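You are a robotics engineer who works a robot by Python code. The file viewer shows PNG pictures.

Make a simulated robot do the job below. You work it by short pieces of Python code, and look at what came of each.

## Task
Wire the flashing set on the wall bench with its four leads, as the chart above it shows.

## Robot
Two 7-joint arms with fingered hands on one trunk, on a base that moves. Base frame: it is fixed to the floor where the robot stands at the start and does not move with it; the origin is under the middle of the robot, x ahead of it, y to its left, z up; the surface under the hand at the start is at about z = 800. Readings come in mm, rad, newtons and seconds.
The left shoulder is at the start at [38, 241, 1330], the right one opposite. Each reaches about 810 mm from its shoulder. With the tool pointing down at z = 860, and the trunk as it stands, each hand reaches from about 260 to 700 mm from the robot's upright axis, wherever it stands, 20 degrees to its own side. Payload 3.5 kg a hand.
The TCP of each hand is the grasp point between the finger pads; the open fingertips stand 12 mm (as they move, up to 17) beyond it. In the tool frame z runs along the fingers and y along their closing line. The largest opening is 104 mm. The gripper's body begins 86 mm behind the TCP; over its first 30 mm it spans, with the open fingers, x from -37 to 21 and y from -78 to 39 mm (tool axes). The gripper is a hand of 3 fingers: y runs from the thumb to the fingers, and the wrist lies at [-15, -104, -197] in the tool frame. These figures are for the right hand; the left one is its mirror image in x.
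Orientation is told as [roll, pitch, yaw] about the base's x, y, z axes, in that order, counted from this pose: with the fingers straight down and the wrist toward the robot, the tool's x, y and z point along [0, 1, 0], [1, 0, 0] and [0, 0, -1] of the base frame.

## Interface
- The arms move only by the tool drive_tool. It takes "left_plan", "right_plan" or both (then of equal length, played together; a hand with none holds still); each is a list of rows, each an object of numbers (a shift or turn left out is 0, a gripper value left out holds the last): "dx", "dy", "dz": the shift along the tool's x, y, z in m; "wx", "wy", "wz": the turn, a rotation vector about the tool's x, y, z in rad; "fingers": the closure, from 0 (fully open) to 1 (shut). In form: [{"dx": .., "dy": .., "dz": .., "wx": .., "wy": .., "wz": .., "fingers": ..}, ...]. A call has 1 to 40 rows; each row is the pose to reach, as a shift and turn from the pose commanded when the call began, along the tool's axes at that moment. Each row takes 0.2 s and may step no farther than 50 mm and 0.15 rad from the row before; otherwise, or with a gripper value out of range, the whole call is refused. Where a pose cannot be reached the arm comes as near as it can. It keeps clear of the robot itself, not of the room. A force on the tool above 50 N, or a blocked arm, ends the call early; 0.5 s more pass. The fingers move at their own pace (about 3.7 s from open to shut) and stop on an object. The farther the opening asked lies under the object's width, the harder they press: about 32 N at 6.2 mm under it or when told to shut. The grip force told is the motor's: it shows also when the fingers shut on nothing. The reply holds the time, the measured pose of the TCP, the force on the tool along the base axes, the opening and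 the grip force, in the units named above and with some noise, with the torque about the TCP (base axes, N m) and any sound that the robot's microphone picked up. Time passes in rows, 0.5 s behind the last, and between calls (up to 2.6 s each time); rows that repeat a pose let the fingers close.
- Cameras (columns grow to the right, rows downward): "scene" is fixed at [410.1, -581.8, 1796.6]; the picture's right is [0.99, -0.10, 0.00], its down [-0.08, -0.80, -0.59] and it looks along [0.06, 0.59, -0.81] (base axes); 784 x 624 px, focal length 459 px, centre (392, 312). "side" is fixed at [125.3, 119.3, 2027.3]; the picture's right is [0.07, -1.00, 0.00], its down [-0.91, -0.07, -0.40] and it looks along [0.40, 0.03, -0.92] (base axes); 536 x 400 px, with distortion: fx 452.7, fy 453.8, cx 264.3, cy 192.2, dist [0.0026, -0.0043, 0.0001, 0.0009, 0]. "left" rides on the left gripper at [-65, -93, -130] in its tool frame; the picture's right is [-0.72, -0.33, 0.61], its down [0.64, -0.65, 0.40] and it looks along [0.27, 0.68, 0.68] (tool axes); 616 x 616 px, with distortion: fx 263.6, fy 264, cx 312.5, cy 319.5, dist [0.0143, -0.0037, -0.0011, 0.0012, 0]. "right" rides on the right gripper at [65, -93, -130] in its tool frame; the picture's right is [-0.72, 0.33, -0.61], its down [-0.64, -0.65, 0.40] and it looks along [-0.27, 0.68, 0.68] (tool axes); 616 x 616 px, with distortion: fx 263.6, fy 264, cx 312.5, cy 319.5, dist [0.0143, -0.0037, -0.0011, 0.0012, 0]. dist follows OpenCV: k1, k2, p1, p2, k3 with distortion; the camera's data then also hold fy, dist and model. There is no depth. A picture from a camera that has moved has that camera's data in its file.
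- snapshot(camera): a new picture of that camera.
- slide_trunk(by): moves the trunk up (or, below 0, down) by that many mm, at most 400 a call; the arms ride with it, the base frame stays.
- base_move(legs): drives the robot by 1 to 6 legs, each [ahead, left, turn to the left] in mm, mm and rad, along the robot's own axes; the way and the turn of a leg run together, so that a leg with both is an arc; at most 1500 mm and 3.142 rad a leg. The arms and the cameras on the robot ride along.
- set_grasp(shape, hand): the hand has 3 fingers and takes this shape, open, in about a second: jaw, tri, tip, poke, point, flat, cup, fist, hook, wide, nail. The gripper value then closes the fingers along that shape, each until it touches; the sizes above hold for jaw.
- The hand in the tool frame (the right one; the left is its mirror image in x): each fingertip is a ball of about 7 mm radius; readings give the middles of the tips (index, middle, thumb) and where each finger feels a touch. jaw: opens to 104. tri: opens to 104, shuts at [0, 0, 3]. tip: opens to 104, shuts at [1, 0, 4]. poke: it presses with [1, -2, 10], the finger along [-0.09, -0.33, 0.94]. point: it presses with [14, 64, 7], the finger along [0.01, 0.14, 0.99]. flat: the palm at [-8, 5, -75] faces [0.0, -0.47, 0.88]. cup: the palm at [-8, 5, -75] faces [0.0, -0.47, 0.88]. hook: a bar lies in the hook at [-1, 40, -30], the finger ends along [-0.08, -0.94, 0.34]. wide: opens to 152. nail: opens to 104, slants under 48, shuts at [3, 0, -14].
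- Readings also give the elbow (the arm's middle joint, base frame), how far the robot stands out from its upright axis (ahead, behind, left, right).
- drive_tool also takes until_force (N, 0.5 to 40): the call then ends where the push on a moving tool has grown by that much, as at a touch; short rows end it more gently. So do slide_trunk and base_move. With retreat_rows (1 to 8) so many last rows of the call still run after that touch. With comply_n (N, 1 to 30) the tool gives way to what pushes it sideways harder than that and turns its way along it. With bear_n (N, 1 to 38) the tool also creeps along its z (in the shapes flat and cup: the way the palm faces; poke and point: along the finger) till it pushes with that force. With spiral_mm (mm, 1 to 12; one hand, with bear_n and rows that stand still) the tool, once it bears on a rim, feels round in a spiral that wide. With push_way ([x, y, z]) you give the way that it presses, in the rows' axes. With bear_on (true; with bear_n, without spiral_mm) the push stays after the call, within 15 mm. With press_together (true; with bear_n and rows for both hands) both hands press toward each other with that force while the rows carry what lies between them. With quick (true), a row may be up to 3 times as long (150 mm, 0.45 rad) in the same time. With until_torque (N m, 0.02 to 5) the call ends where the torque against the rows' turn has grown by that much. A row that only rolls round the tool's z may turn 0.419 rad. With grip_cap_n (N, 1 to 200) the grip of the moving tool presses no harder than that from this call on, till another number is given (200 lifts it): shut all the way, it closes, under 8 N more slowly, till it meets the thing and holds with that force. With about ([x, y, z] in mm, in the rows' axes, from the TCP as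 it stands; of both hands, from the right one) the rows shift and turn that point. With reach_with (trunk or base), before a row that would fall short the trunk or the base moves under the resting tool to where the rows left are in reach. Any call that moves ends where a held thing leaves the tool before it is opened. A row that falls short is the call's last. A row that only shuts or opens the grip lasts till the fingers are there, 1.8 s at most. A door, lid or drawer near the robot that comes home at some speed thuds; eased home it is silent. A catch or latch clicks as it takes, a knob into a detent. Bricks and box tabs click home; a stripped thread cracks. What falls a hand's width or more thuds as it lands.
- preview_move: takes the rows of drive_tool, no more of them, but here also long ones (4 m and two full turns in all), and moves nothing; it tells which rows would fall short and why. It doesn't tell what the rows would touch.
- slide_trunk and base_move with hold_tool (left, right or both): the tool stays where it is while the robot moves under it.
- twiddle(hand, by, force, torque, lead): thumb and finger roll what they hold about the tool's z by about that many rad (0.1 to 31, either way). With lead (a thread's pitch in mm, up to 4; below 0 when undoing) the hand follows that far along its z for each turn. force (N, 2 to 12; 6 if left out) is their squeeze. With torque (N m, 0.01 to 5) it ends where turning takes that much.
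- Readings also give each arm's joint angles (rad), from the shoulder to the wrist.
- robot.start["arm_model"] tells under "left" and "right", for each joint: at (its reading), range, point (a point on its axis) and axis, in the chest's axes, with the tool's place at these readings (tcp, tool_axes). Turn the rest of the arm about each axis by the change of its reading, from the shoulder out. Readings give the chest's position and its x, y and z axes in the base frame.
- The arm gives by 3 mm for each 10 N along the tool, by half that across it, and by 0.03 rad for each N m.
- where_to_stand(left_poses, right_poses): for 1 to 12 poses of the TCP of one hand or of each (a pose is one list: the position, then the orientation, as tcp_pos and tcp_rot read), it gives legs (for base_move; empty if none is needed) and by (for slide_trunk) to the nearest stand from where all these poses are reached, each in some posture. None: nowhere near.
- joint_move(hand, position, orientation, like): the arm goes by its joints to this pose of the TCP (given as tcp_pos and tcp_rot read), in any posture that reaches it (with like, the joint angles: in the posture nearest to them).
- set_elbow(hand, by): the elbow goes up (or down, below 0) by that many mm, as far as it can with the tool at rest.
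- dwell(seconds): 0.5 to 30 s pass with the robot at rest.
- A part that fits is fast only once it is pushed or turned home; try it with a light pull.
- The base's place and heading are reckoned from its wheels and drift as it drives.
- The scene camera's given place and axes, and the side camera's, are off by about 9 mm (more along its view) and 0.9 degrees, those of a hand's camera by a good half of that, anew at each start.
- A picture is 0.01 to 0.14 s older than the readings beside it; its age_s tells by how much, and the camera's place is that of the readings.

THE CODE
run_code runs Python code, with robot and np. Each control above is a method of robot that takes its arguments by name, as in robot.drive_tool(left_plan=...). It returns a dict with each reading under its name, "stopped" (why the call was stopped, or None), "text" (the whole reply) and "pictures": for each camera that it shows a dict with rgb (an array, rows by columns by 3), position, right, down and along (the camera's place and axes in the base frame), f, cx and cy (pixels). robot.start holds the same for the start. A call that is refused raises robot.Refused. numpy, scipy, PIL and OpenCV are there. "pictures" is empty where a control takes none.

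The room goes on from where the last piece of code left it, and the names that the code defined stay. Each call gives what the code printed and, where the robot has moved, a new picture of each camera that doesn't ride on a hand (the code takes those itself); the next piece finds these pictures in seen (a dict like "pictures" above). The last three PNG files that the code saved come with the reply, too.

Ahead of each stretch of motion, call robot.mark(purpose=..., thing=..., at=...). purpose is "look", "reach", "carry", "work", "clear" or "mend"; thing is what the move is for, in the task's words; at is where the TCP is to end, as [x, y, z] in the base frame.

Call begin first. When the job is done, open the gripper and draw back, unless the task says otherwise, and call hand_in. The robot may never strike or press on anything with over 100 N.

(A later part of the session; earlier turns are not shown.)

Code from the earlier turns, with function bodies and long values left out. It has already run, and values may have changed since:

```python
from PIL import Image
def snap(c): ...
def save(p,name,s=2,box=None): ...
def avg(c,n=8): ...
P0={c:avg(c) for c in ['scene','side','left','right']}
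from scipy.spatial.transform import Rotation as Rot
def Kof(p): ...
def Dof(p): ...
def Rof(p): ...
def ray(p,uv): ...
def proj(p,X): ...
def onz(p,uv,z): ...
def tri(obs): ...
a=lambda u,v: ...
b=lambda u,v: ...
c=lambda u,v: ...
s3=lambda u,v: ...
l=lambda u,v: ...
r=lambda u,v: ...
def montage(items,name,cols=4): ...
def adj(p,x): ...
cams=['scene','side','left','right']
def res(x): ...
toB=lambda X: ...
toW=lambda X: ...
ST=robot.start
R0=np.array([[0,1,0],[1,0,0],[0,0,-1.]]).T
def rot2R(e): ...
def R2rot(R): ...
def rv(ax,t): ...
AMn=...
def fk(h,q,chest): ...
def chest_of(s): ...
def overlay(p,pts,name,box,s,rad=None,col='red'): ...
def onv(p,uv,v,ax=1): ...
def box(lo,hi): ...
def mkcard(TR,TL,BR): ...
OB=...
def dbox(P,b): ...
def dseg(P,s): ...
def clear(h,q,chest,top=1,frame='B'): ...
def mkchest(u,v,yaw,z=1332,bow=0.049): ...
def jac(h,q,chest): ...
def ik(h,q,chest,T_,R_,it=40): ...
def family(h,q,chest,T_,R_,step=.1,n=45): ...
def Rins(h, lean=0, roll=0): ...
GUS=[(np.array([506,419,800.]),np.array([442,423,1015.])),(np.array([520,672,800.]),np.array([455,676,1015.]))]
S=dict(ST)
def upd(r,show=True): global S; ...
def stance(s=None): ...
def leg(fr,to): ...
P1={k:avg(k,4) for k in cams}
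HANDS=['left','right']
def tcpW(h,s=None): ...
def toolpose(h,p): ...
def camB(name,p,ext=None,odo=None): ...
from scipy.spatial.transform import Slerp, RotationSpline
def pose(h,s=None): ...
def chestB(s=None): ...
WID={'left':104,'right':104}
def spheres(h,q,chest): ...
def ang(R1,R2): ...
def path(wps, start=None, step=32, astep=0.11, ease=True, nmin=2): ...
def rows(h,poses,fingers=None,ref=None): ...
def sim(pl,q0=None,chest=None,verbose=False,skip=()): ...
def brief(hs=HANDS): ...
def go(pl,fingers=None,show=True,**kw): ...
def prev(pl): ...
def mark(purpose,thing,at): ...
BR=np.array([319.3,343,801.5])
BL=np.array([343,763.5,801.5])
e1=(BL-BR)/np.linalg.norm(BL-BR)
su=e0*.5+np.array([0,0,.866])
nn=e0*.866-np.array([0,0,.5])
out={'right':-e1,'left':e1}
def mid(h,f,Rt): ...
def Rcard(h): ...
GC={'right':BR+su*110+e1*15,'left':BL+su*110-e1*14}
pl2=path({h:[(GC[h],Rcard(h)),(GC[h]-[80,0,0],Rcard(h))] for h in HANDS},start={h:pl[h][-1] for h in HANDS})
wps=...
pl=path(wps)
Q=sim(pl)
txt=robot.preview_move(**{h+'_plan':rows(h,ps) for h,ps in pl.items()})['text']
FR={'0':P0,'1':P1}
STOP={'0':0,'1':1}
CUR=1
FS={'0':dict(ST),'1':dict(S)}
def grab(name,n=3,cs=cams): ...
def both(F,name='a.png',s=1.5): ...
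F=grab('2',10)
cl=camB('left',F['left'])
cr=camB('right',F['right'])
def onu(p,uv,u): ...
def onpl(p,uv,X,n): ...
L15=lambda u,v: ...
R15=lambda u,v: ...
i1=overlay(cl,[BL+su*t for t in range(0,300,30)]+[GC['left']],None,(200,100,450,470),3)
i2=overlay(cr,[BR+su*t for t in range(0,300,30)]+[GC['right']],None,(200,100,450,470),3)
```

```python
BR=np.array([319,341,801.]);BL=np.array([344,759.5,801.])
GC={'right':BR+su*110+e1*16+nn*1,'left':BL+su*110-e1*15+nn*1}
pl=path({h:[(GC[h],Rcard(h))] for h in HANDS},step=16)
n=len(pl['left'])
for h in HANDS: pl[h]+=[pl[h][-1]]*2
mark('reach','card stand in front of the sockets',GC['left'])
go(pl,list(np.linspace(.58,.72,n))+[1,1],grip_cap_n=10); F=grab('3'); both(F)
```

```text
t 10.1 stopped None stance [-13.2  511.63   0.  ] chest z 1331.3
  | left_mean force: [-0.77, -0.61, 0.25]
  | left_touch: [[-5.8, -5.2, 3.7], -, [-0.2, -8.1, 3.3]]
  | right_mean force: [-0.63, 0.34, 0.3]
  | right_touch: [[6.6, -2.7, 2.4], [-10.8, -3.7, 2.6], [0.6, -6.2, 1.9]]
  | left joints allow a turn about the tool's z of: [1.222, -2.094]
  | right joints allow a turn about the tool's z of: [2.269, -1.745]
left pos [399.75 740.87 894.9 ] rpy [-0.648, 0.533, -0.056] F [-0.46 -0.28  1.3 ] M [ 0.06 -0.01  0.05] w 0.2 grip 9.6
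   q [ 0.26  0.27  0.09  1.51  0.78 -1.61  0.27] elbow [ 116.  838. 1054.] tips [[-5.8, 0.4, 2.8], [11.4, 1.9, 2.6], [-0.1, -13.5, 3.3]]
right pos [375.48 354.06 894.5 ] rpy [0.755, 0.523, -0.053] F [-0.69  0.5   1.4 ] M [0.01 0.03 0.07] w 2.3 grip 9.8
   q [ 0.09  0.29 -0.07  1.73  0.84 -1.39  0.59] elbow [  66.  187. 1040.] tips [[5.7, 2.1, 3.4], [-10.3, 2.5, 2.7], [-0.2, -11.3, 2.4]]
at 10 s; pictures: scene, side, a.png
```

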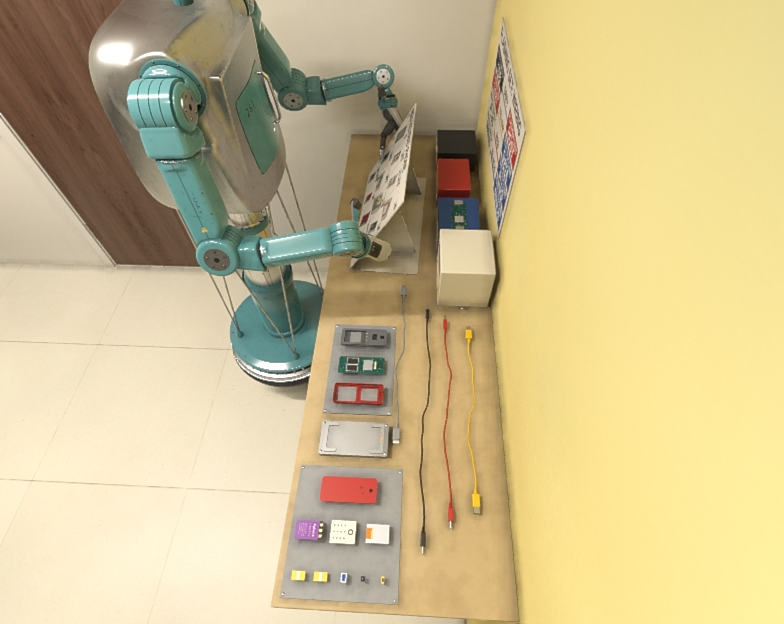

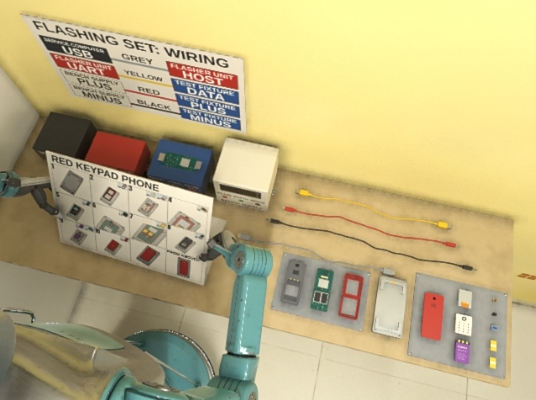

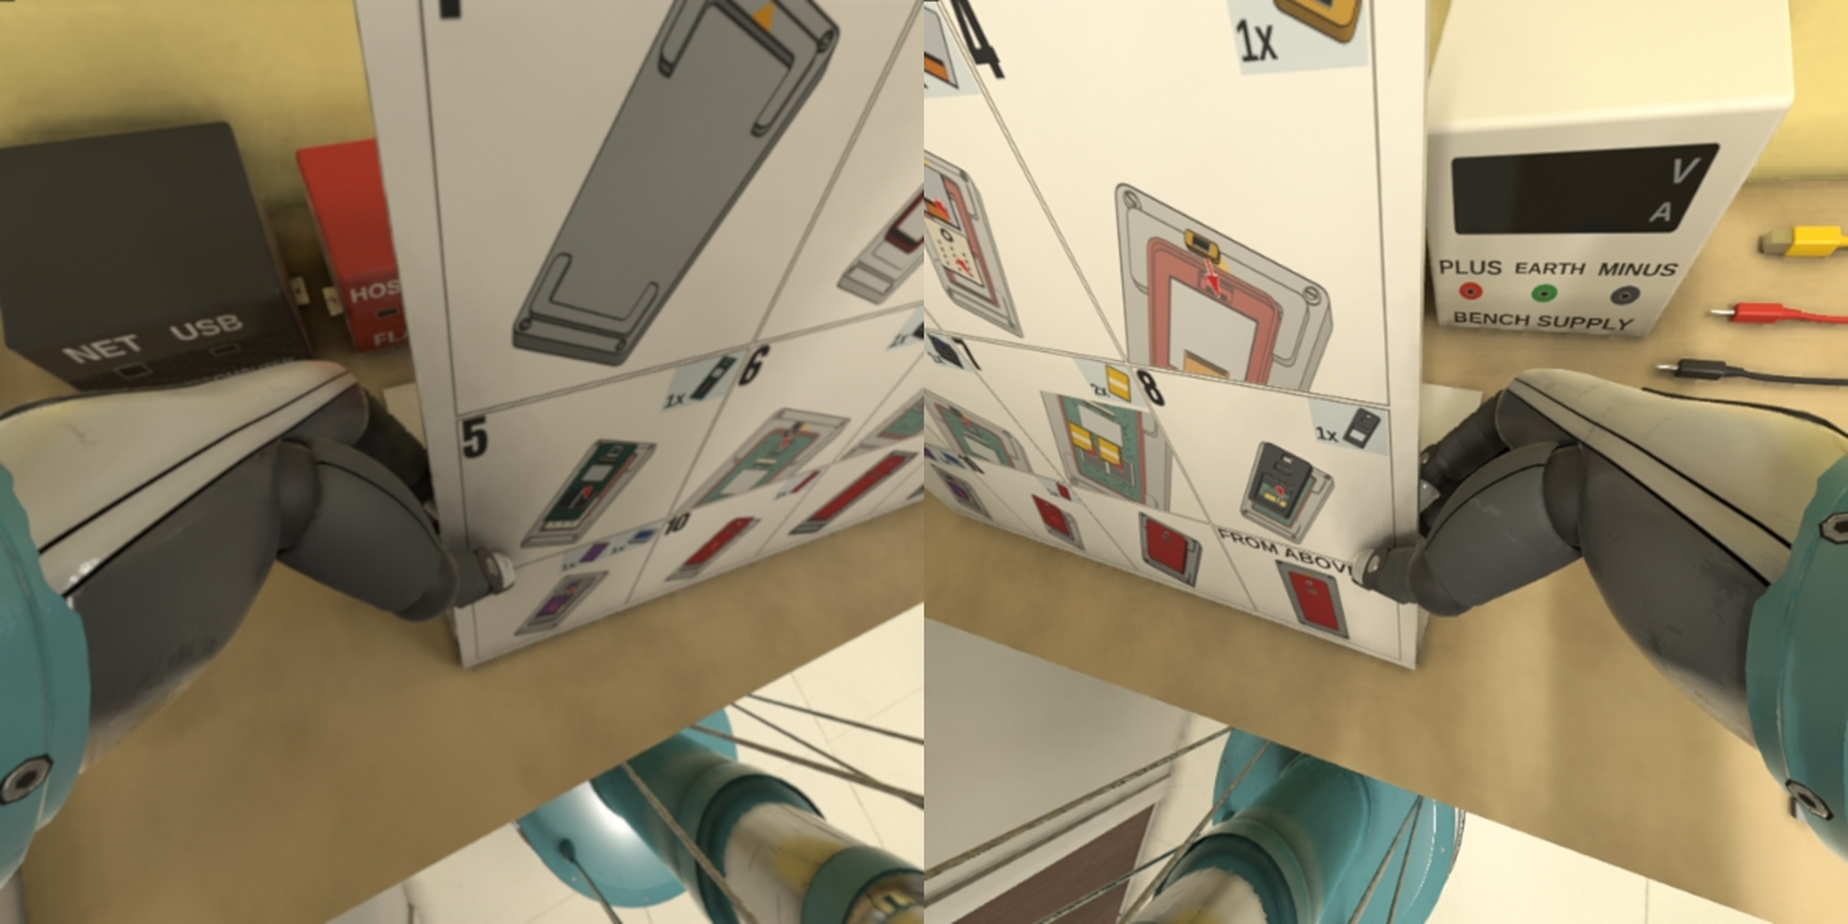

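```python
sB=camB('scene',P1['scene'])
cc=lambda u,v:np.array([100+u/3-.5,v/3-.5])
for uv in [(420,1000),(590,1067),(672,890)]:
    print('foot',[(onz(sB,cc(*uv),z)-[-12,512,0]).round() for z in (180,220,260)])
for uv in [(557,490),(575,550),(532,572),(612,690),(600,740),(232,632),(282,640),(313,642)]:
    print(uv,[(onz(sB,cc(*uv),z)-[-12,512,0]).round() for z in (500,600,700,800,900)])
OB0=dict(OB);GUS0=list(GUS)
def setcard(uf,v0=341):
    global GUS
    OB['card']=mkcard([uf+152,v0,1064],[uf+152,v0+421,1064],[uf,v0,801])
    GUS=[(np.array([uf+183,v0+dv,800.]),np.array([uf+120,v0+dv,1015.])) for dv in (86,336)]
WID.update(left=20,right=20)
for uf in (258,):
  setcard(uf)
  for h,vs,uT,lean in [('right',731,538,0),('left',828,538,0),('left',631,535,0),('right',541,535,0),('left',441,530,0),('left',541,530,0)]:
    print(uf,h,vs,uT,lean)
    for u0 in (65,):
      for yaw in (0,.2,.4):
        sg=1 if h=='right' else -1
        for dv in (50,170):
            best=None
            v0=min(vs-sg*dv,670)
            ch=mkchest(u0,v0,sg*yaw); T_=np.array([uT,vs,841]);R_=Rins(h,lean)
            q,ok=ik(h,[1.0,.5,-.8,1.2,1,-.8,-.5],ch,T_,R_)
            if not ok: print('   ',yaw,v0,'no');continue
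            fam=family(h,q,ch,T_,R_,.15,25); o=[]
            for qq in fam:
                cl_=clear(h,qq,ch,9); c_=min(x for x in cl_ if x[1] in('card','lwall')); o.append((int(fk(h,qq,ch)[2][3][2]),int(c_[0])))
            print('   ',yaw,v0,o[::4])
```

```text
foot [array([-204.,   -8.,  180.]), array([-187.,  -33.,  220.]), array([-169.,  -58.,  260.])]
foot [array([  53., -105.,  180.]), array([  64., -128.,  220.]), array([  75., -151.,  260.])]
foot [array([124., 199., 180.]), array([133., 169., 220.]), array([143., 139., 260.])]
(557, 490) [array([-76., 706., 500.]), array([-31., 573., 600.]), array([ 14., 440., 700.]), array([ 59., 307., 800.]), array([104., 175., 900.])]
(575, 550) [array([-25., 569., 500.]), array([ 16., 447., 600.]), array([ 57., 324., 700.]), array([ 98., 202., 800.]), array([139.,  80., 900.])]
(532, 572) [array([-78., 519., 500.]), array([-33., 401., 600.]), array([ 12., 282., 700.]), array([ 57., 164., 800.]), array([103.,  45., 900.])]
(612, 690) [array([ 75., 287., 500.]), array([108., 187., 600.]), array([142.,  86., 700.]), array([175., -15., 800.]), array([ 208., -115.,  900.])]
(600, 740) [array([ 74., 197., 500.]), array([107., 103., 600.]), array([141.,   9., 700.]), array([174., -84., 800.]), array([ 208., -178.,  900.])]
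(232, 632) [array([-471.,  381.,  500.]), array([-395.,  273.,  600.]), array([-320.,  165.,  700.]), array([-245.,   57.,  800.]), array([-169.,  -50.,  900.])]
(282, 640) [array([-396.,  367.,  500.]), array([-327.,  261.,  600.]), array([-257.,  154.,  700.]), array([-187.,   47.,  800.]), array([-118.,  -60.,  900.])]
(313, 642) [array([-352.,  365.,  500.]), array([-286.,  258.,  600.]), array([-220.,  152.,  700.]), array([-153.,   45.,  800.]), array([-87., -61., 900.])]
258 right 731 538 0
    0 670 [(1128, -33), (1126, -30), (1135, -21), (1151, -1), (1172, 20), (1192, 37)]
    0 561 no
    0.2 670 [(1089, -43), (1076, -41), (1082, -41), (1106, -26), (1142, 12), (1180, 48), (1212, 69), (1233, 73)]
    0.2 561 [(1142, -20), (1141, -16), (1148, -3), (1161, 15), (1176, 34), (1190, 47)]
    0.4 670 [(1076, -42), (1053, -42), (1052, -41), (1074, -22), (1111, -9), (1155, 36), (1199, 73), (1232, 73), (1248, 73)]
    0.4 561 [(1237, 73), (1222, 73), (1197, 73), (1161, 44), (1124, 1), (1095, -15), (1081, -38), (1088, -42)]
258 left 828 538 0
    0 670 [(1233, -75), (1207, -90), (1175, -94), (1141, -85), (1110, -59), (1088, -19), (1081, 21), (1091, 21), (1115, 21)]
    0 670 [(1233, -75), (1207, -90), (1175, -94), (1141, -85), (1110, -59), (1088, -19), (1081, 21), (1091, 21), (1115, 21)]
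    0.2 670 [(1255, -94), (1232, -112), (1202, -123), (1167, -124), (1128, -110), (1089, -75), (1062, -20), (1054, 21), (1067, 21), (1095, 21), (1134, 13)]
    0.2 670 [(1255, -94), (1232, -112), (1202, -123), (1167, -124), (1128, -110), (1089, -75), (1062, -20), (1054, 21), (1067, 21), (1095, 21), (1134, 13)]
    0.4 670 [(1093, 0), (1059, 21), (1041, 21), (1043, 11), (1069, -58), (1113, -110), (1159, -133), (1195, -137), (1222, -132), (1245, -121), (1264, -106)]
    0.4 670 [(1093, 0), (1059, 21), (1041, 21), (1043, 11), (1069, -58), (1113, -110), (1159, -133), (1195, -137), (1222, -132), (1245, -121), (1264, -106)]
258 left 631 535 0
    0 670 [(1114, -33), (1110, -11), (1119, 10), (1139, 29), (1165, 39), (1191, 40), (1212, 44)]
    0 670 [(1114, -33), (1110, -11), (1119, 10), (1139, 29), (1165, 39), (1191, 40), (1212, 44)]
    0.2 670 [(1086, -41), (1069, -22), (1073, 11), (1096, 27), (1132, 6), (1172, 6), (1208, 20), (1232, 38)]
    0.2 670 [(1086, -41), (1069, -22), (1073, 11), (1096, 27), (1132, 6), (1172, 6), (1208, 20), (1232, 38)]
    0.4 670 [(1068, -42), (1047, -26), (1049, 14), (1074, 15), (1114, -12), (1158, -16), (1201, -2), (1235, 20), (1251, 36)]
    0.4 670 [(1068, -42), (1047, -26), (1049, 14), (1074, 15), (1114, -12), (1158, -16), (1201, -2), (1235, 20), (1251, 36)]
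258 right 541 535 0
    0 491 [(1120, -37), (1115, -39), (1123, -32), (1141, -9), (1165, 15), (1189, 35), (1209, 48)]
    0 371 no
    0.2 491 [(1084, -42), (1071, -39), (1078, -33), (1104, -4), (1141, 25), (1181, 51), (1214, 68), (1235, 70)]
    0.2 371 [(1137, -24), (1136, -18), (1144, 1), (1158, 21), (1176, 36), (1191, 48)]
    0.4 491 [(1071, -43), (1049, -40), (1050, -38), (1073, -1), (1112, 28), (1157, 55), (1200, 70), (1234, 70), (1250, 70)]
    0.4 371 [(1237, 70), (1223, 70), (1197, 70), (1160, 61), (1122, 39), (1093, 11), (1080, -21), (1086, -40)]
258 left 441 530 0
    0 491 [(1114, -36), (1109, -43), (1118, -35), (1138, -14), (1164, 12), (1190, 34), (1211, 48)]
    0 611 no
    0.2 491 [(1081, -39), (1068, -36), (1076, -37), (1103, -32), (1141, 8), (1181, 46), (1215, 66), (1236, 66)]
    0.2 611 [(1129, -28), (1129, -26), (1138, -11), (1155, 12), (1175, 34), (1194, 48)]
    0.4 491 [(1070, -40), (1048, -37), (1048, -41), (1072, -27), (1112, -7), (1156, 37), (1201, 66), (1236, 66), (1251, 66)]
    0.4 611 [(1088, -40), (1076, -39), (1085, -25), (1112, -8), (1150, 32), (1189, 66), (1219, 66), (1236, 66)]
258 left 541 530 0
    0 591 [(1114, -36), (1109, -43), (1118, -35), (1138, -14), (1164, 12), (1190, 34), (1211, 48)]
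    0 670 no
    0.2 591 [(1081, -39), (1068, -36), (1076, -37), (1103, -18), (1141, 16), (1181, 47), (1215, 66), (1236, 66)]
    0.2 670 [(1104, -42), (1097, -41), (1106, -28), (1130, 2), (1161, 31), (1191, 53), (1214, 64)]
    0.4 591 [(1070, -40), (1048, -37), (1048, -41), (1072, -14), (1112, 16), (1156, 48), (1201, 66), (1236, 66), (1251, 66)]
    0.4 670 [(1076, -43), (1062, -39), (1070, -18), (1098, 12), (1138, 44), (1183, 66), (1220, 66), (1240, 66), (1250, 66)]
at 10 s; pictures: none, as the robot has not moved
```

```python
CARD_GRASP0={h:pose(h) for h in HANDS}
Rz=rv([0,0,1],np.arctan2(25,418.5))
tg={h:[(Rz@(pose(h)[0]-BR)+np.array([260,341,801.3]),Rz@pose(h)[1])] for h in HANDS}
pl=path(tg,step=5,ease=False)
mark('carry','card stand in front of the sockets',tg['left'][0][0])
go(pl,until_force=7); F=grab('4',8); both(F)
```

```text
t 14.1 stopped None stance [-13.2  511.63   0.  ] chest z 1331.3
  | left_touch: [[-5.9, -3.0, 4.0], [11.4, -4.1, 3.0], [0.2, -6.4, 2.2]]
  | right_touch: [[5.1, -3.6, 3.1], [-11.1, -3.3, 3.1], [-0.4, -5.7, 2.8]]
  | left joints allow a turn about the tool's z of: [1.92, -2.793]
  | right joints allow a turn about the tool's z of: [2.793, -2.269]
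left pos [316.96 745.43 894.5 ] rpy [-0.651, 0.524, 0.005] F [ 1.35 -2.72  0.3 ] M [0.02 0.07 0.04] w 0.2 grip 9.8
   q [-0.05  0.26  0.2   1.86  0.81 -1.62  0.34] elbow [  27.  839. 1040.] tips [[-5.8, 0.4, 2.8], [11.4, 1.9, 2.6], [-0.4, -11.9, 2.6]]
right pos [316.89 358.07 894.7 ] rpy [0.754, 0.528, 0.002] F [0.08 2.04 0.9 ] M [-0.01  0.03 -0.03] w 1.8 grip 10.0
   q [-0.09  0.33 -0.05  1.91  0.86 -1.4   0.59] elbow [  16.  178. 1042.] tips [[5.0, 1.5, 2.5], [-10.3, 2.5, 2.7], [-0.5, -10.6, 1.9]]
at 14 s; pictures: scene, side, a.png
```

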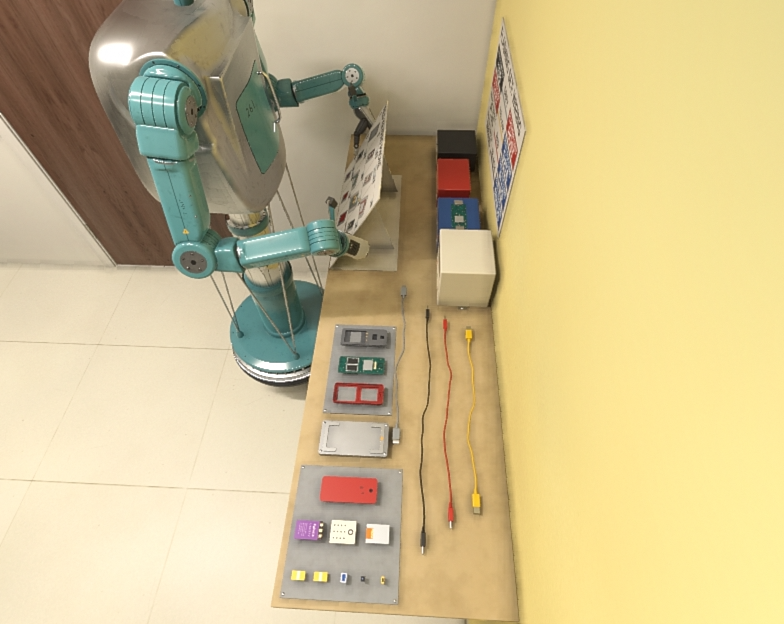

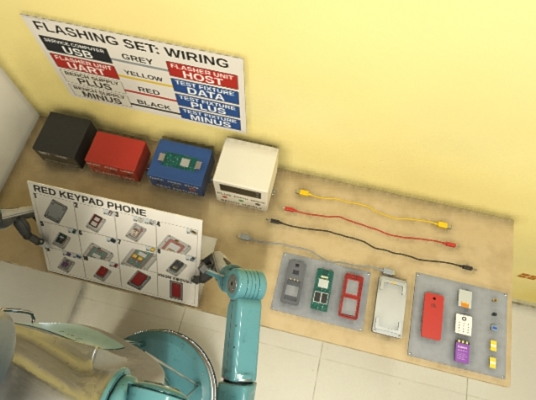

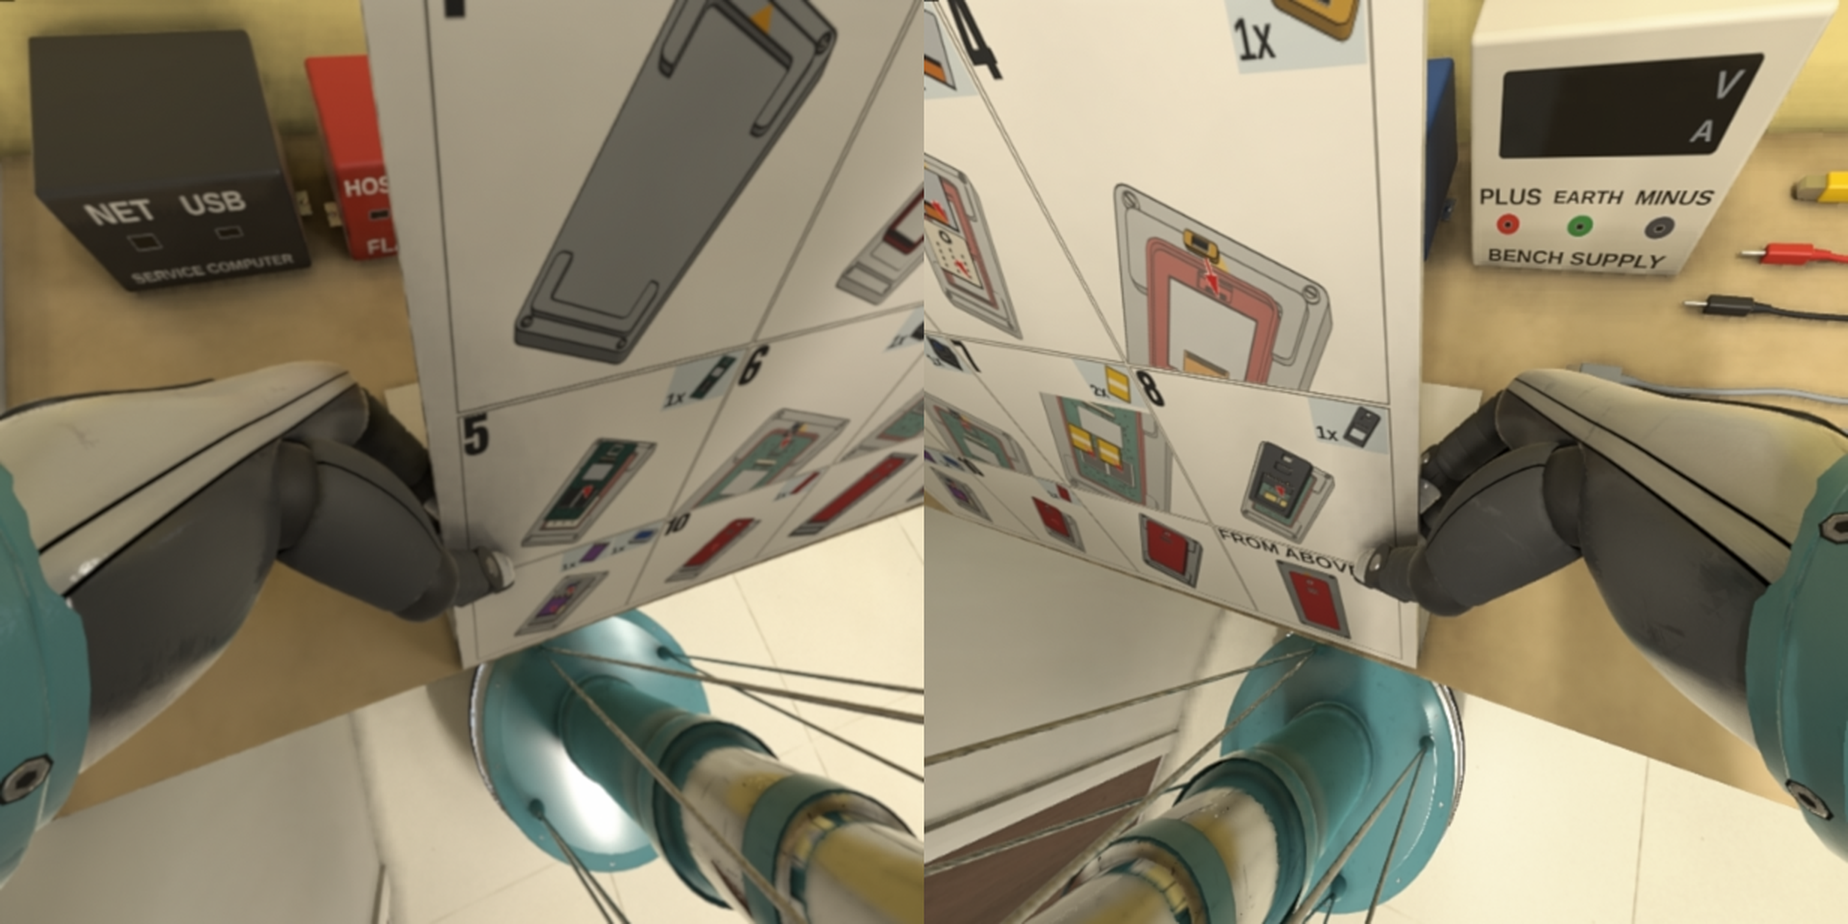

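```python
setcard(259,341)
CARD_GRASP1={h:pose(h) for h in HANDS}
su2=np.array([.5,0,.866]); WID.update(left=40,right=40)
sg={'left':1,'right':-1}
wps={h:[(pose(h)[0]+[0,sg[h]*45,0]+su2*35,pose(h)[1]),([375,551+sg[h]*262,1050],mid(h,.6,R0)),([425,511+sg[h]*222+(15 if h=='left' else 0),1105],R0)] for h in HANDS}
pl=path(wps);Q=sim(pl);prev(pl)
```

```text
left 13 rows, unreached 0 end q [ 0.51  0.47 -0.24  2.28  0.43 -1.93  0.51] elbow [ 171.  885. 1099.] [(14.2, 'card', 'ttip', 0), (32.8, 'lwall', 'wrist', 2), (78.5, 'table', 'tip', 0), (92.5, 'gus', 'fing', 0)]
right 13 rows, unreached 0 end q [ 0.58  0.58 -0.38  2.27  0.51 -1.87  0.67] elbow [ 178.  116. 1121.] [(14.4, 'card', 'ttip', 0), (78.3, 'table', 'tip', 0), (95.8, 'gus', 'fing', 0), (164.7, 'psu', 'fing', 4)]
arm-arm 285
every row is in reach
left fingertips at the last pose, as now bent (base frame): [[538.0, 665.0, 1102.0], [543.0, 681.0, 1103.0], [528.0, 672.0, 1102.0]]
right fingertips at the last pose, as now bent (base frame): [[467.0, 221.0, 1102.0], [464.0, 205.0, 1102.0], [453.0, 218.0, 1103.0]]
at 14 s; pictures: scene, side
```

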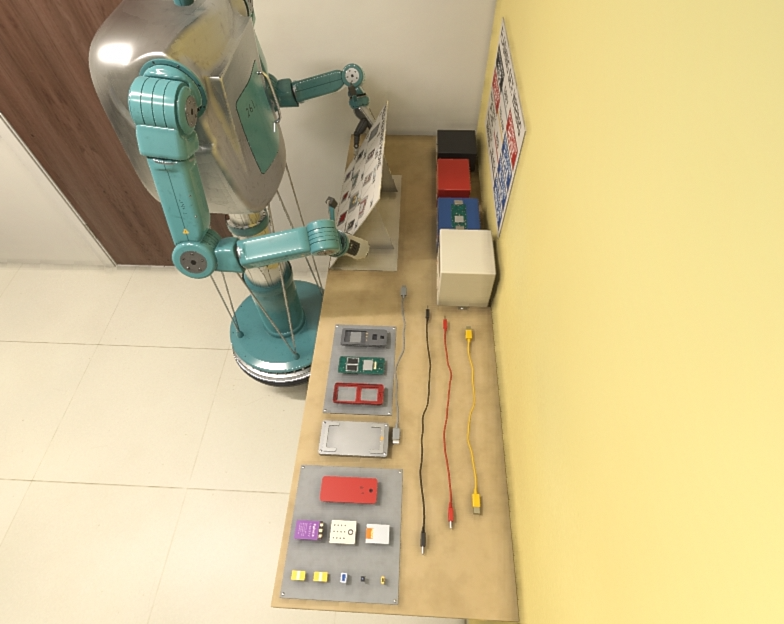

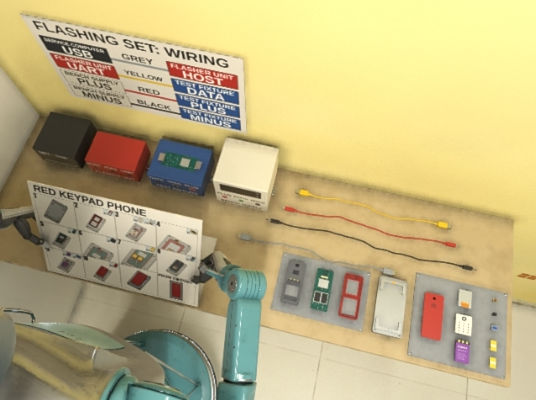

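```python
for h in HANDS: pl[h]=[pose(h)]+pl[h]
mark('clear','card stand in front of the sockets',pl['left'][-1][0])
go(pl,.64); F=grab('5',8); both(F)
save(F['side'],'b.png',6,(20,100,300,240))
```

```text
t 17.8 stopped stopped in row 11 (left hand): the arm was blocked (forearm on something outside); the commanded pose is now the measured one stance [-13.2  511.63   0.  ] chest z 1331.2
  | left joints allow a turn about the tool's z of: [3.491, -2.269]
  | right joints allow a turn about the tool's z of: [1.92, -3.84]
  | the left forearm leant on something, up to 20 N
  | stops so far: 1
  | stopped in row 11 (left hand): the arm was blocked (forearm on something outside); the commanded pose is now the measured one
left pos [ 372.29  810.58 1044.7 ] rpy [-0.28, 0.236, 0.046] F [-0.41 -0.57  0.4 ] M [ 0.02 -0.03 -0.01] w 37.2 grip 0.1
   q [ 0.17  0.65  0.11  2.18  0.86 -1.74  0.54] elbow [  84.  939. 1096.] tips [[-6.4, 26.8, 3.9], [11.5, 25.7, 4.2], [0.3, -26.6, 3.3]]
right pos [ 370.13  289.28 1043.  ] rpy [0.322, 0.223, -0.054] F [ 0.16 -0.99  0.  ] M [ 0.03 -0.05 -0.02] w 38.6 grip 0.0
   q [ 0.23  0.55 -0.09  2.27  0.74 -1.76  0.72] elbow [ 100.  116. 1085.] tips [[6.9, 26.3, 4.0], [-10.7, 25.7, 4.7], [-0.5, -25.7, 2.7]]
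at 18 s; pictures: scene, side, a.png, b.png
```

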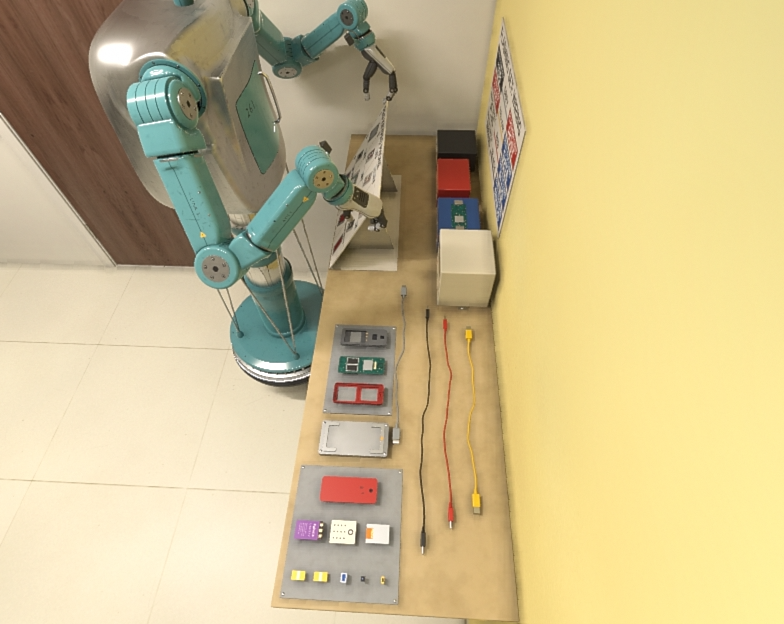

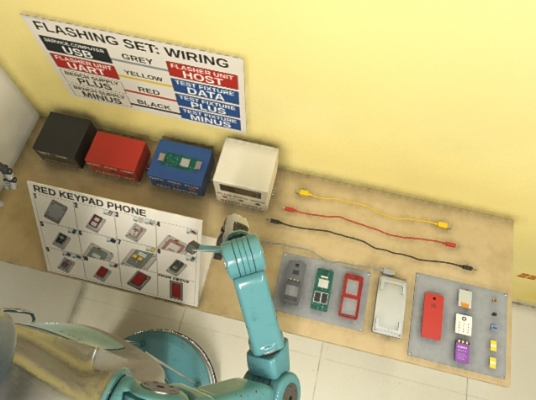

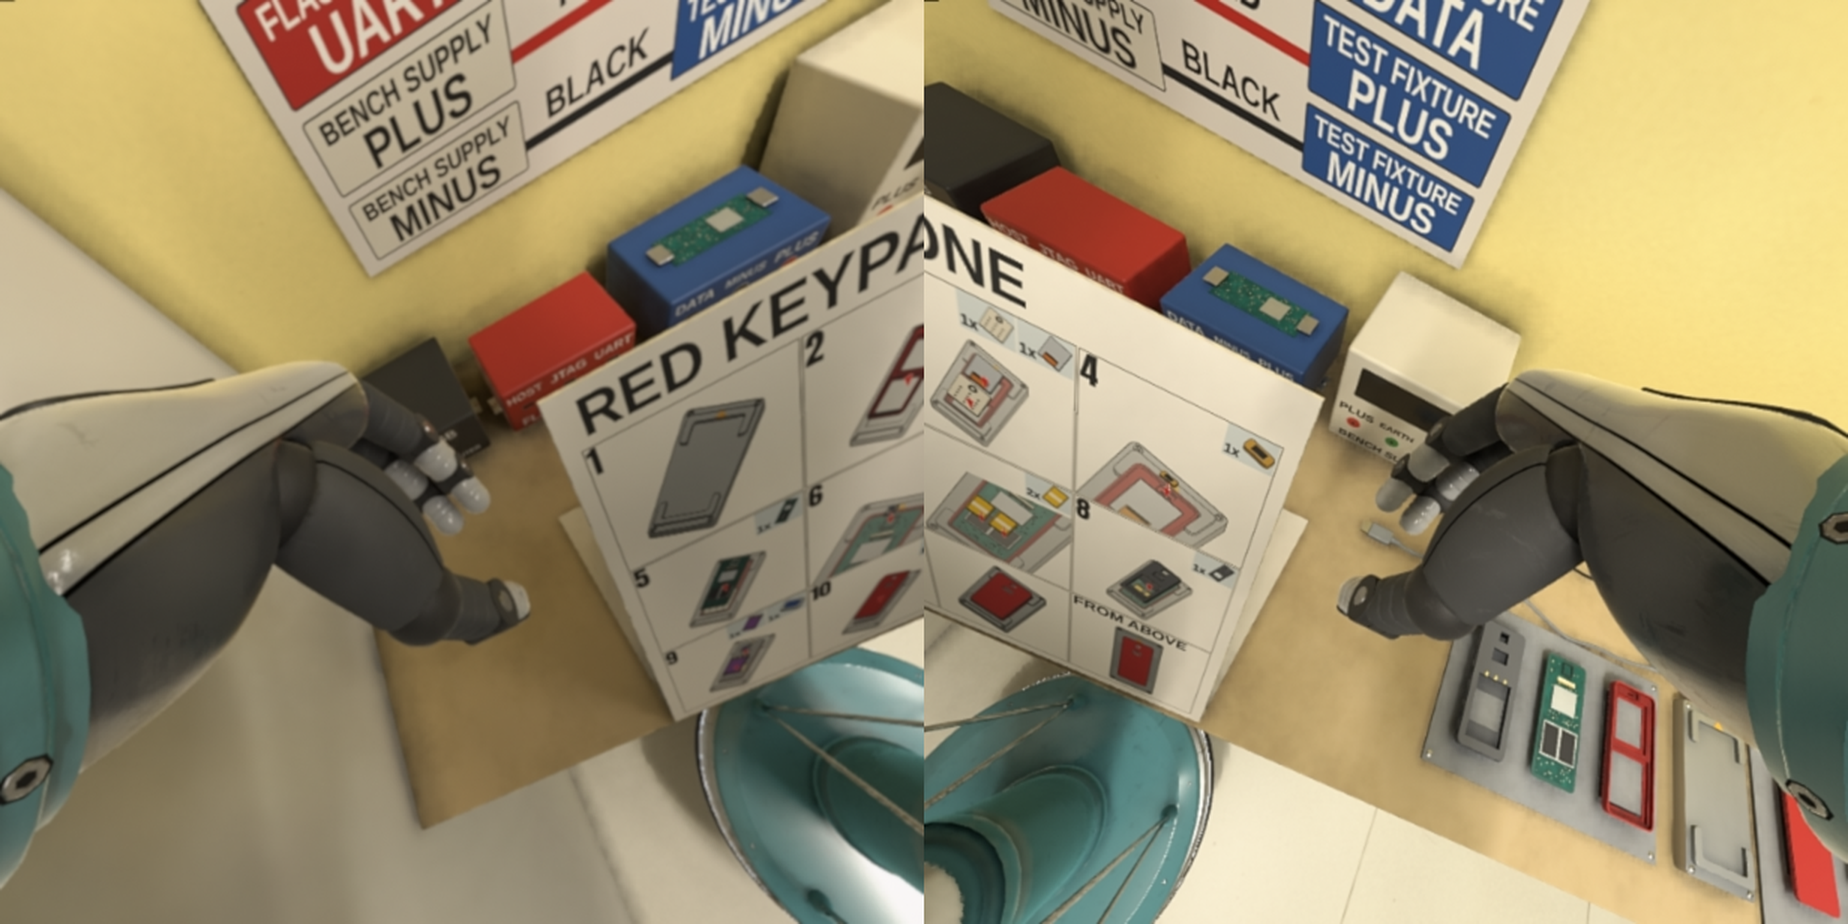

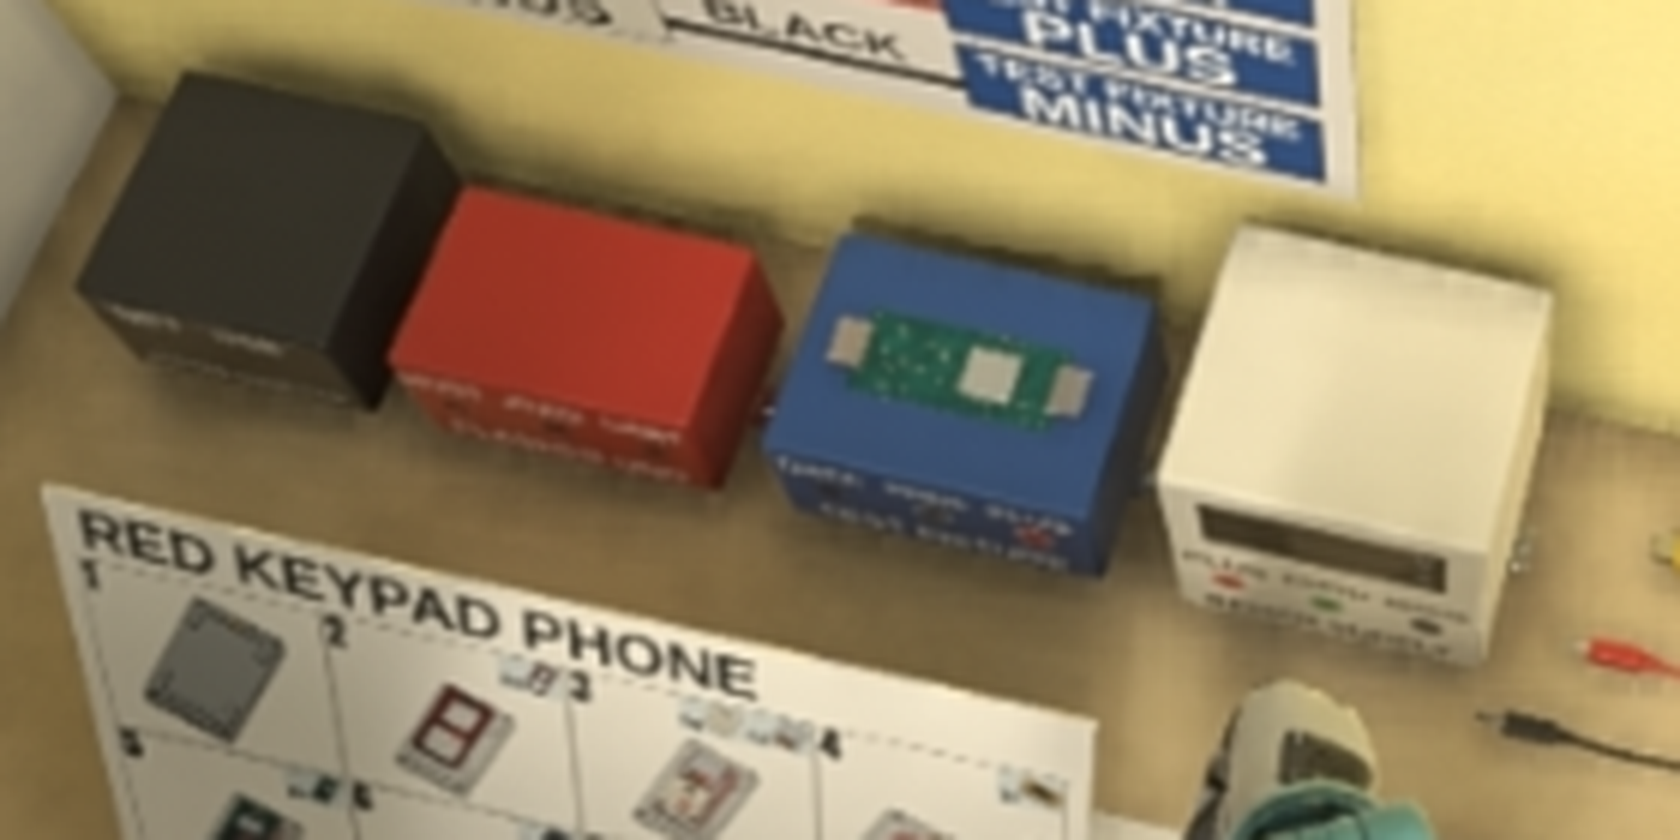

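```python
r_=robot.preview_move(left_plan=[dict(dz=-.01)]);print({k:v for k,v in r_.items() if k!='pictures'})
def midR(Ra,Rb,f): return Slerp([0,1],Rot.from_matrix([Ra,Rb]))(f).as_matrix()
MOVES=[]
def addmove(s0,s1,pl):
    for h in pl: MOVES.append((h,np.array(s0[h+'_joint angles']),np.array(s1[h+'_joint angles']),chestB(s1),pl[h]))
st=lambda n:{h:pose(h,FS[n]) for h in HANDS}
s1,s2=st('1'),st('2')
addmove(FS['1'],FS['2'],path({'right':[([432,310,1085],midR(s1['right'][1],s2['right'][1],.15)),([415,280,1020],midR(s1['right'][1],s2['right'][1],.55)),s2['right']],'left':[([385,735,1060],s1['left'][1]),([394,800,1025],midR(s1['left'][1],s2['left'][1],.35)),s2['left']]},start=s1))
addmove(FS['2'],FS['3'],path({h:[st('3')[h]] for h in HANDS},start=st('2'),step=16))
addmove(FS['3'],FS['4'],path({h:[st('4')[h]] for h in HANDS},start=st('3'),step=5))
addmove(FS['4'],FS['5'],{h:pl[h][:8]+[st('5')[h]] for h in HANDS})
def swivel(h,q,ch):
    J=fk(h,q,ch)[2];ax=J[5]-J[1];ax/=np.linalg.norm(ax);e=J[3]-J[1];e-=ax*(e@ax);d=np.array([0,0,-1.]);d-=ax*(d@ax)
    return np.degrees(np.arctan2(np.cross(d,e)@ax,d@e))*(1 if h=='left' else -1)
def ikb(h,q,ch,p,R,par):
    k,m,pw=par; rng=AMn[h]['rng']
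    q,ok=ik(h,q,ch,p,R)
    for _ in range(2):
        g=np.maximum(0,1-(q-rng[:,0])/m)**pw-np.maximum(0,1-(rng[:,1]-q)/m)**pw
        nv=np.linalg.svd(jac(h,q,ch)[4])[2][-1]
        q,ok=ik(h,q+nv*np.clip(k*(nv@g)/2,-.15,.15),ch,p,R)
    return q,ok
def evalpar(par,show=False):
    e=[]
    for h,qa,qb,ch,ps in MOVES:
        q=qa
        for p,R in ps: q,_=ikb(h,q,ch,p,R,par)
        e.append(swivel(h,qb,ch)-swivel(h,q,ch))
        if show: print(h,len(ps),round(swivel(h,qa,ch),1),round(swivel(h,qb,ch),1),round(swivel(h,q,ch),1),qb)
    return np.array(e)
evalpar((0,.4,1),True)
res_=[]
for m in (.3,.4,.5,.7):
    for pw in (1,2):
        for k in (.05,.1,.2,.5,1):
            e=evalpar((k,m,pw));res_.append((np.sqrt((e**2).mean()),(k,m,pw),e))
for x_ in sorted(res_,key=lambda t:t[0])[:6]: print(x_)
print(clear('left',S['left_joint angles'],chestB(),3))
```

```text
{'stopped': None, 'text': 'every row is in reach\nleft fingertips at the last pose, as now bent (base frame): [[523.0, 735.0, 1044.0], [524.0, 752.0, 1040.0], [472.0, 747.0, 1056.0]]', 'every row is in reach': '', 'left fingertips at the last pose, as now bent (base frame)': [[523.0, 735.0, 1044.0], [524.0, 752.0, 1040.0], [472.0, 747.0, 1056.0]]}
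right 13 31.9 25.7 21.1 [ 0.13  0.37 -0.    1.74  0.92 -1.48  0.59]
left 13 5.2 18.5 -1.6 [ 0.33  0.34  0.14  1.47  0.83 -1.68  0.23]
left 6 18.5 16.7 16.5 [ 0.26  0.27  0.09  1.51  0.78 -1.61  0.27]
right 6 25.7 22.3 22.2 [ 0.09  0.29 -0.07  1.73  0.84 -1.39  0.59]
left 19 16.7 21.0 20.6 [-0.05  0.26  0.2   1.86  0.81 -1.62  0.34]
right 19 22.3 25.8 25.5 [-0.09  0.33 -0.05  1.91  0.86 -1.4   0.59]
left 9 21.0 37.0 26.9 [ 0.17  0.65  0.11  2.18  0.86 -1.74  0.54]
right 9 25.8 33.6 34.4 [ 0.23  0.55 -0.09  2.27  0.74 -1.76  0.72]
(np.float64(3.0465860365133035), (0.5, 0.4, 2), array([-6.54,  4.26, -0.21,  0.11,  0.2 ,  0.35,  2.91, -2.14]))
(np.float64(3.2371296644390233), (0.5, 0.3, 1), array([-8.2 ,  2.92,  0.19,  0.11,  0.37,  0.35,  2.15, -1.76]))
(np.float64(3.4272029587387816), (1, 0.3, 2), array([-7.4 ,  4.08,  0.19,  0.11,  0.37,  0.35,  4.6 , -1.03]))
(np.float64(3.6506239720990763), (0.2, 0.4, 1), array([-4.07,  8.67, -0.96,  0.11, -0.76,  0.35,  2.3 , -2.81]))
(np.float64(4.022469106729226), (0.5, 0.3, 2), array([-2.64,  8.73,  0.19,  0.11,  0.37,  0.35,  6.72, -0.89]))
(np.float64(4.306250905618853), (0.5, 0.5, 2), array([-10.13,   0.15,  -2.45,   0.11,  -4.54,   0.35,  -1.15,  -4.19]))
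[(np.float64(4.4), 'lwall', 'elbow'), (np.float64(42.9), 'card', 'tip'), (np.float64(131.3), 'gus', 'tip')]
at 18 s; pictures: scene, side
```

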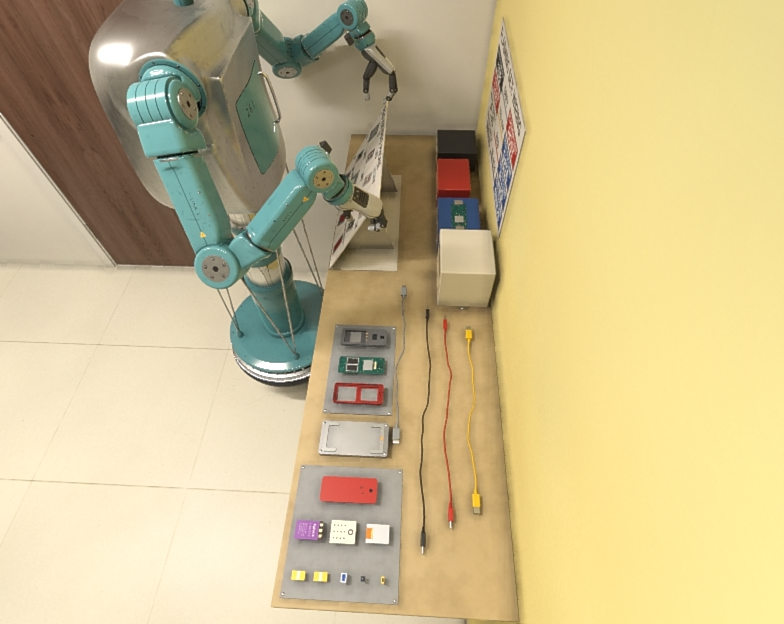

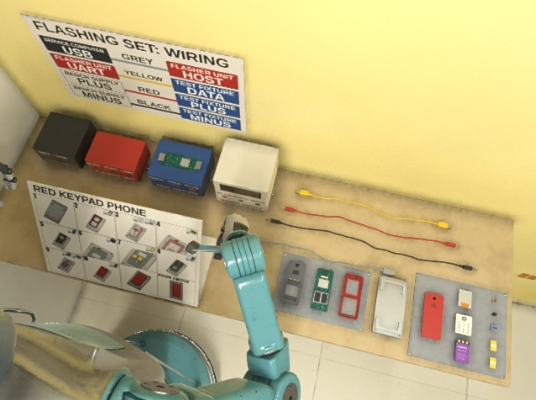

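```python
OB['lwall']=box([-2000,995,0],[900,1200,3000])
PAR=(.6,.3,1)
def margin(h,q):
    rng=AMn[h]['rng'];m=np.minimum(q-rng[:,0],rng[:,1]-q);return round(float(m.min()),2),int(m.argmin())+1
def sim(pl,q0=None,chest=None,verbose=False,skip=(),quiet=False):
    Q={};chest=chest or chestB()
    for h,ps in pl.items():
        q=np.array(q0[h] if q0 and h in q0 else S[h+'_joint angles']);Q[h]=[];worst={};bad=0;mm=(9,0);dq=0
        for i,(p,R) in enumerate(ps):
            q1,ok=ikb(h,q,chest,p,R,PAR);dq=max(dq,np.abs(q1-q).max());q=q1;Q[h].append(q);bad+=not ok;mm=min(mm,margin(h,q)+(i,))
            cl=clear(h,q,chest,14)
            for d,k,n in cl:
                if k not in skip and (k not in worst or d<worst[k][0]): worst[k]=(float(d),k,n,i)
            if verbose: print(h,i,ok,q,cl[0])
        if not quiet: print(h,len(ps),'rows, unreached',bad,'margin',mm,'dq',round(dq,2),'end q',q,'elbow',fk(h,q,chest)[2][3].round(),sorted(worst.values())[:4])
    n=len(next(iter(Q.values())));dm=1e9
    for i in range(n):
        sp=[spheres(h,Q[h][i] if h in Q else (q0[h] if q0 and h in q0 else S[h+'_joint angles']),chest) for h in HANDS]
        dm=min(dm,(np.linalg.norm(sp[0][1][:,None]-sp[1][1][None],axis=2)-sp[0][2][:,None]-sp[1][2][None]).min())
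    if not quiet: print('arm-arm',round(dm))
    return Q
def chest_at(stn):
    t,R=chestB();s0=stance();Rz=rv([0,0,1],stn[2]-s0[2])
    return Rz@(t-[s0[0],s0[1],0])+[stn[0],stn[1],0],Rz@R
def simbase(stns,q0=None,s0=None):
    pts=[stance() if s0 is None else np.array(s0,float)]+[np.array(s,float) for s in stns];w={h:(1e9,) for h in HANDS}
    for i in range(len(pts)-1):
        for f in np.linspace(0,1,25):
            ch=chest_at(pts[i]+(pts[i+1]-pts[i])*f)
            for h in HANDS: w[h]=min(w[h],clear(h,q0[h] if q0 else S[h+'_joint angles'],ch)+(i,round(f,2)))
    print('base path',w)
def drive(stns,**kw):
    global CUR
    pts=[stance()]+[np.array(s,float) for s in stns]
    upd(robot.base_move(legs=[leg(pts[i],pts[i+1]) for i in range(len(pts)-1)],**kw),False); CUR+=1; brief()
stn=[[-78,485,0],[-72,30,0]]
simbase(stn[1:],s0=stn[0]); simbase(stn[:1],s0=[-45,498,0])
mark('reach','grey lead',[313,329,1045])
drive(stn); F=grab('6',6); both(F)
```

```text
base path {'left': (np.float64(26.2), 'lwall', 'elbow', 0, np.float64(0.0)), 'right': (np.float64(90.1), 'card', 'tip', 0, np.float64(0.0))}
base path {'left': (np.float64(13.2), 'lwall', 'elbow', 0, np.float64(0.0)), 'right': (np.float64(65.2), 'card', 'tip', 0, np.float64(0.0))}
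t 21.5 stopped None stance [-69.95  29.83  -0.01] chest z 1330.9
  | stops so far: 1
left pos [ 313.05  327.27 1042.2 ] rpy [-0.279, 0.237, 0.039] F [1.07 0.27 0.2 ] M [ 0.04 -0.04  0.02] w 37.2 grip 0.0
   q [ 0.17  0.65  0.11  2.17  0.87 -1.74  0.53] elbow [  26.  455. 1098.] tips [[-6.4, 26.8, 3.9], [11.5, 25.7, 4.2], [0.3, -26.6, 3.3]]
right pos [ 307.45 -194.69 1043.8 ] rpy [0.324, 0.225, -0.058] F [ 0.35  0.36 -0.1 ] M [-0.02 -0.03  0.04] w 38.6 grip 0.0
   q [ 0.23  0.55 -0.09  2.27  0.74 -1.76  0.72] elbow [  35. -367. 1082.] tips [[6.9, 26.3, 4.0], [-10.7, 25.7, 4.7], [-0.5, -25.7, 2.7]]
at 21 s; pictures: scene, side, a.png
```

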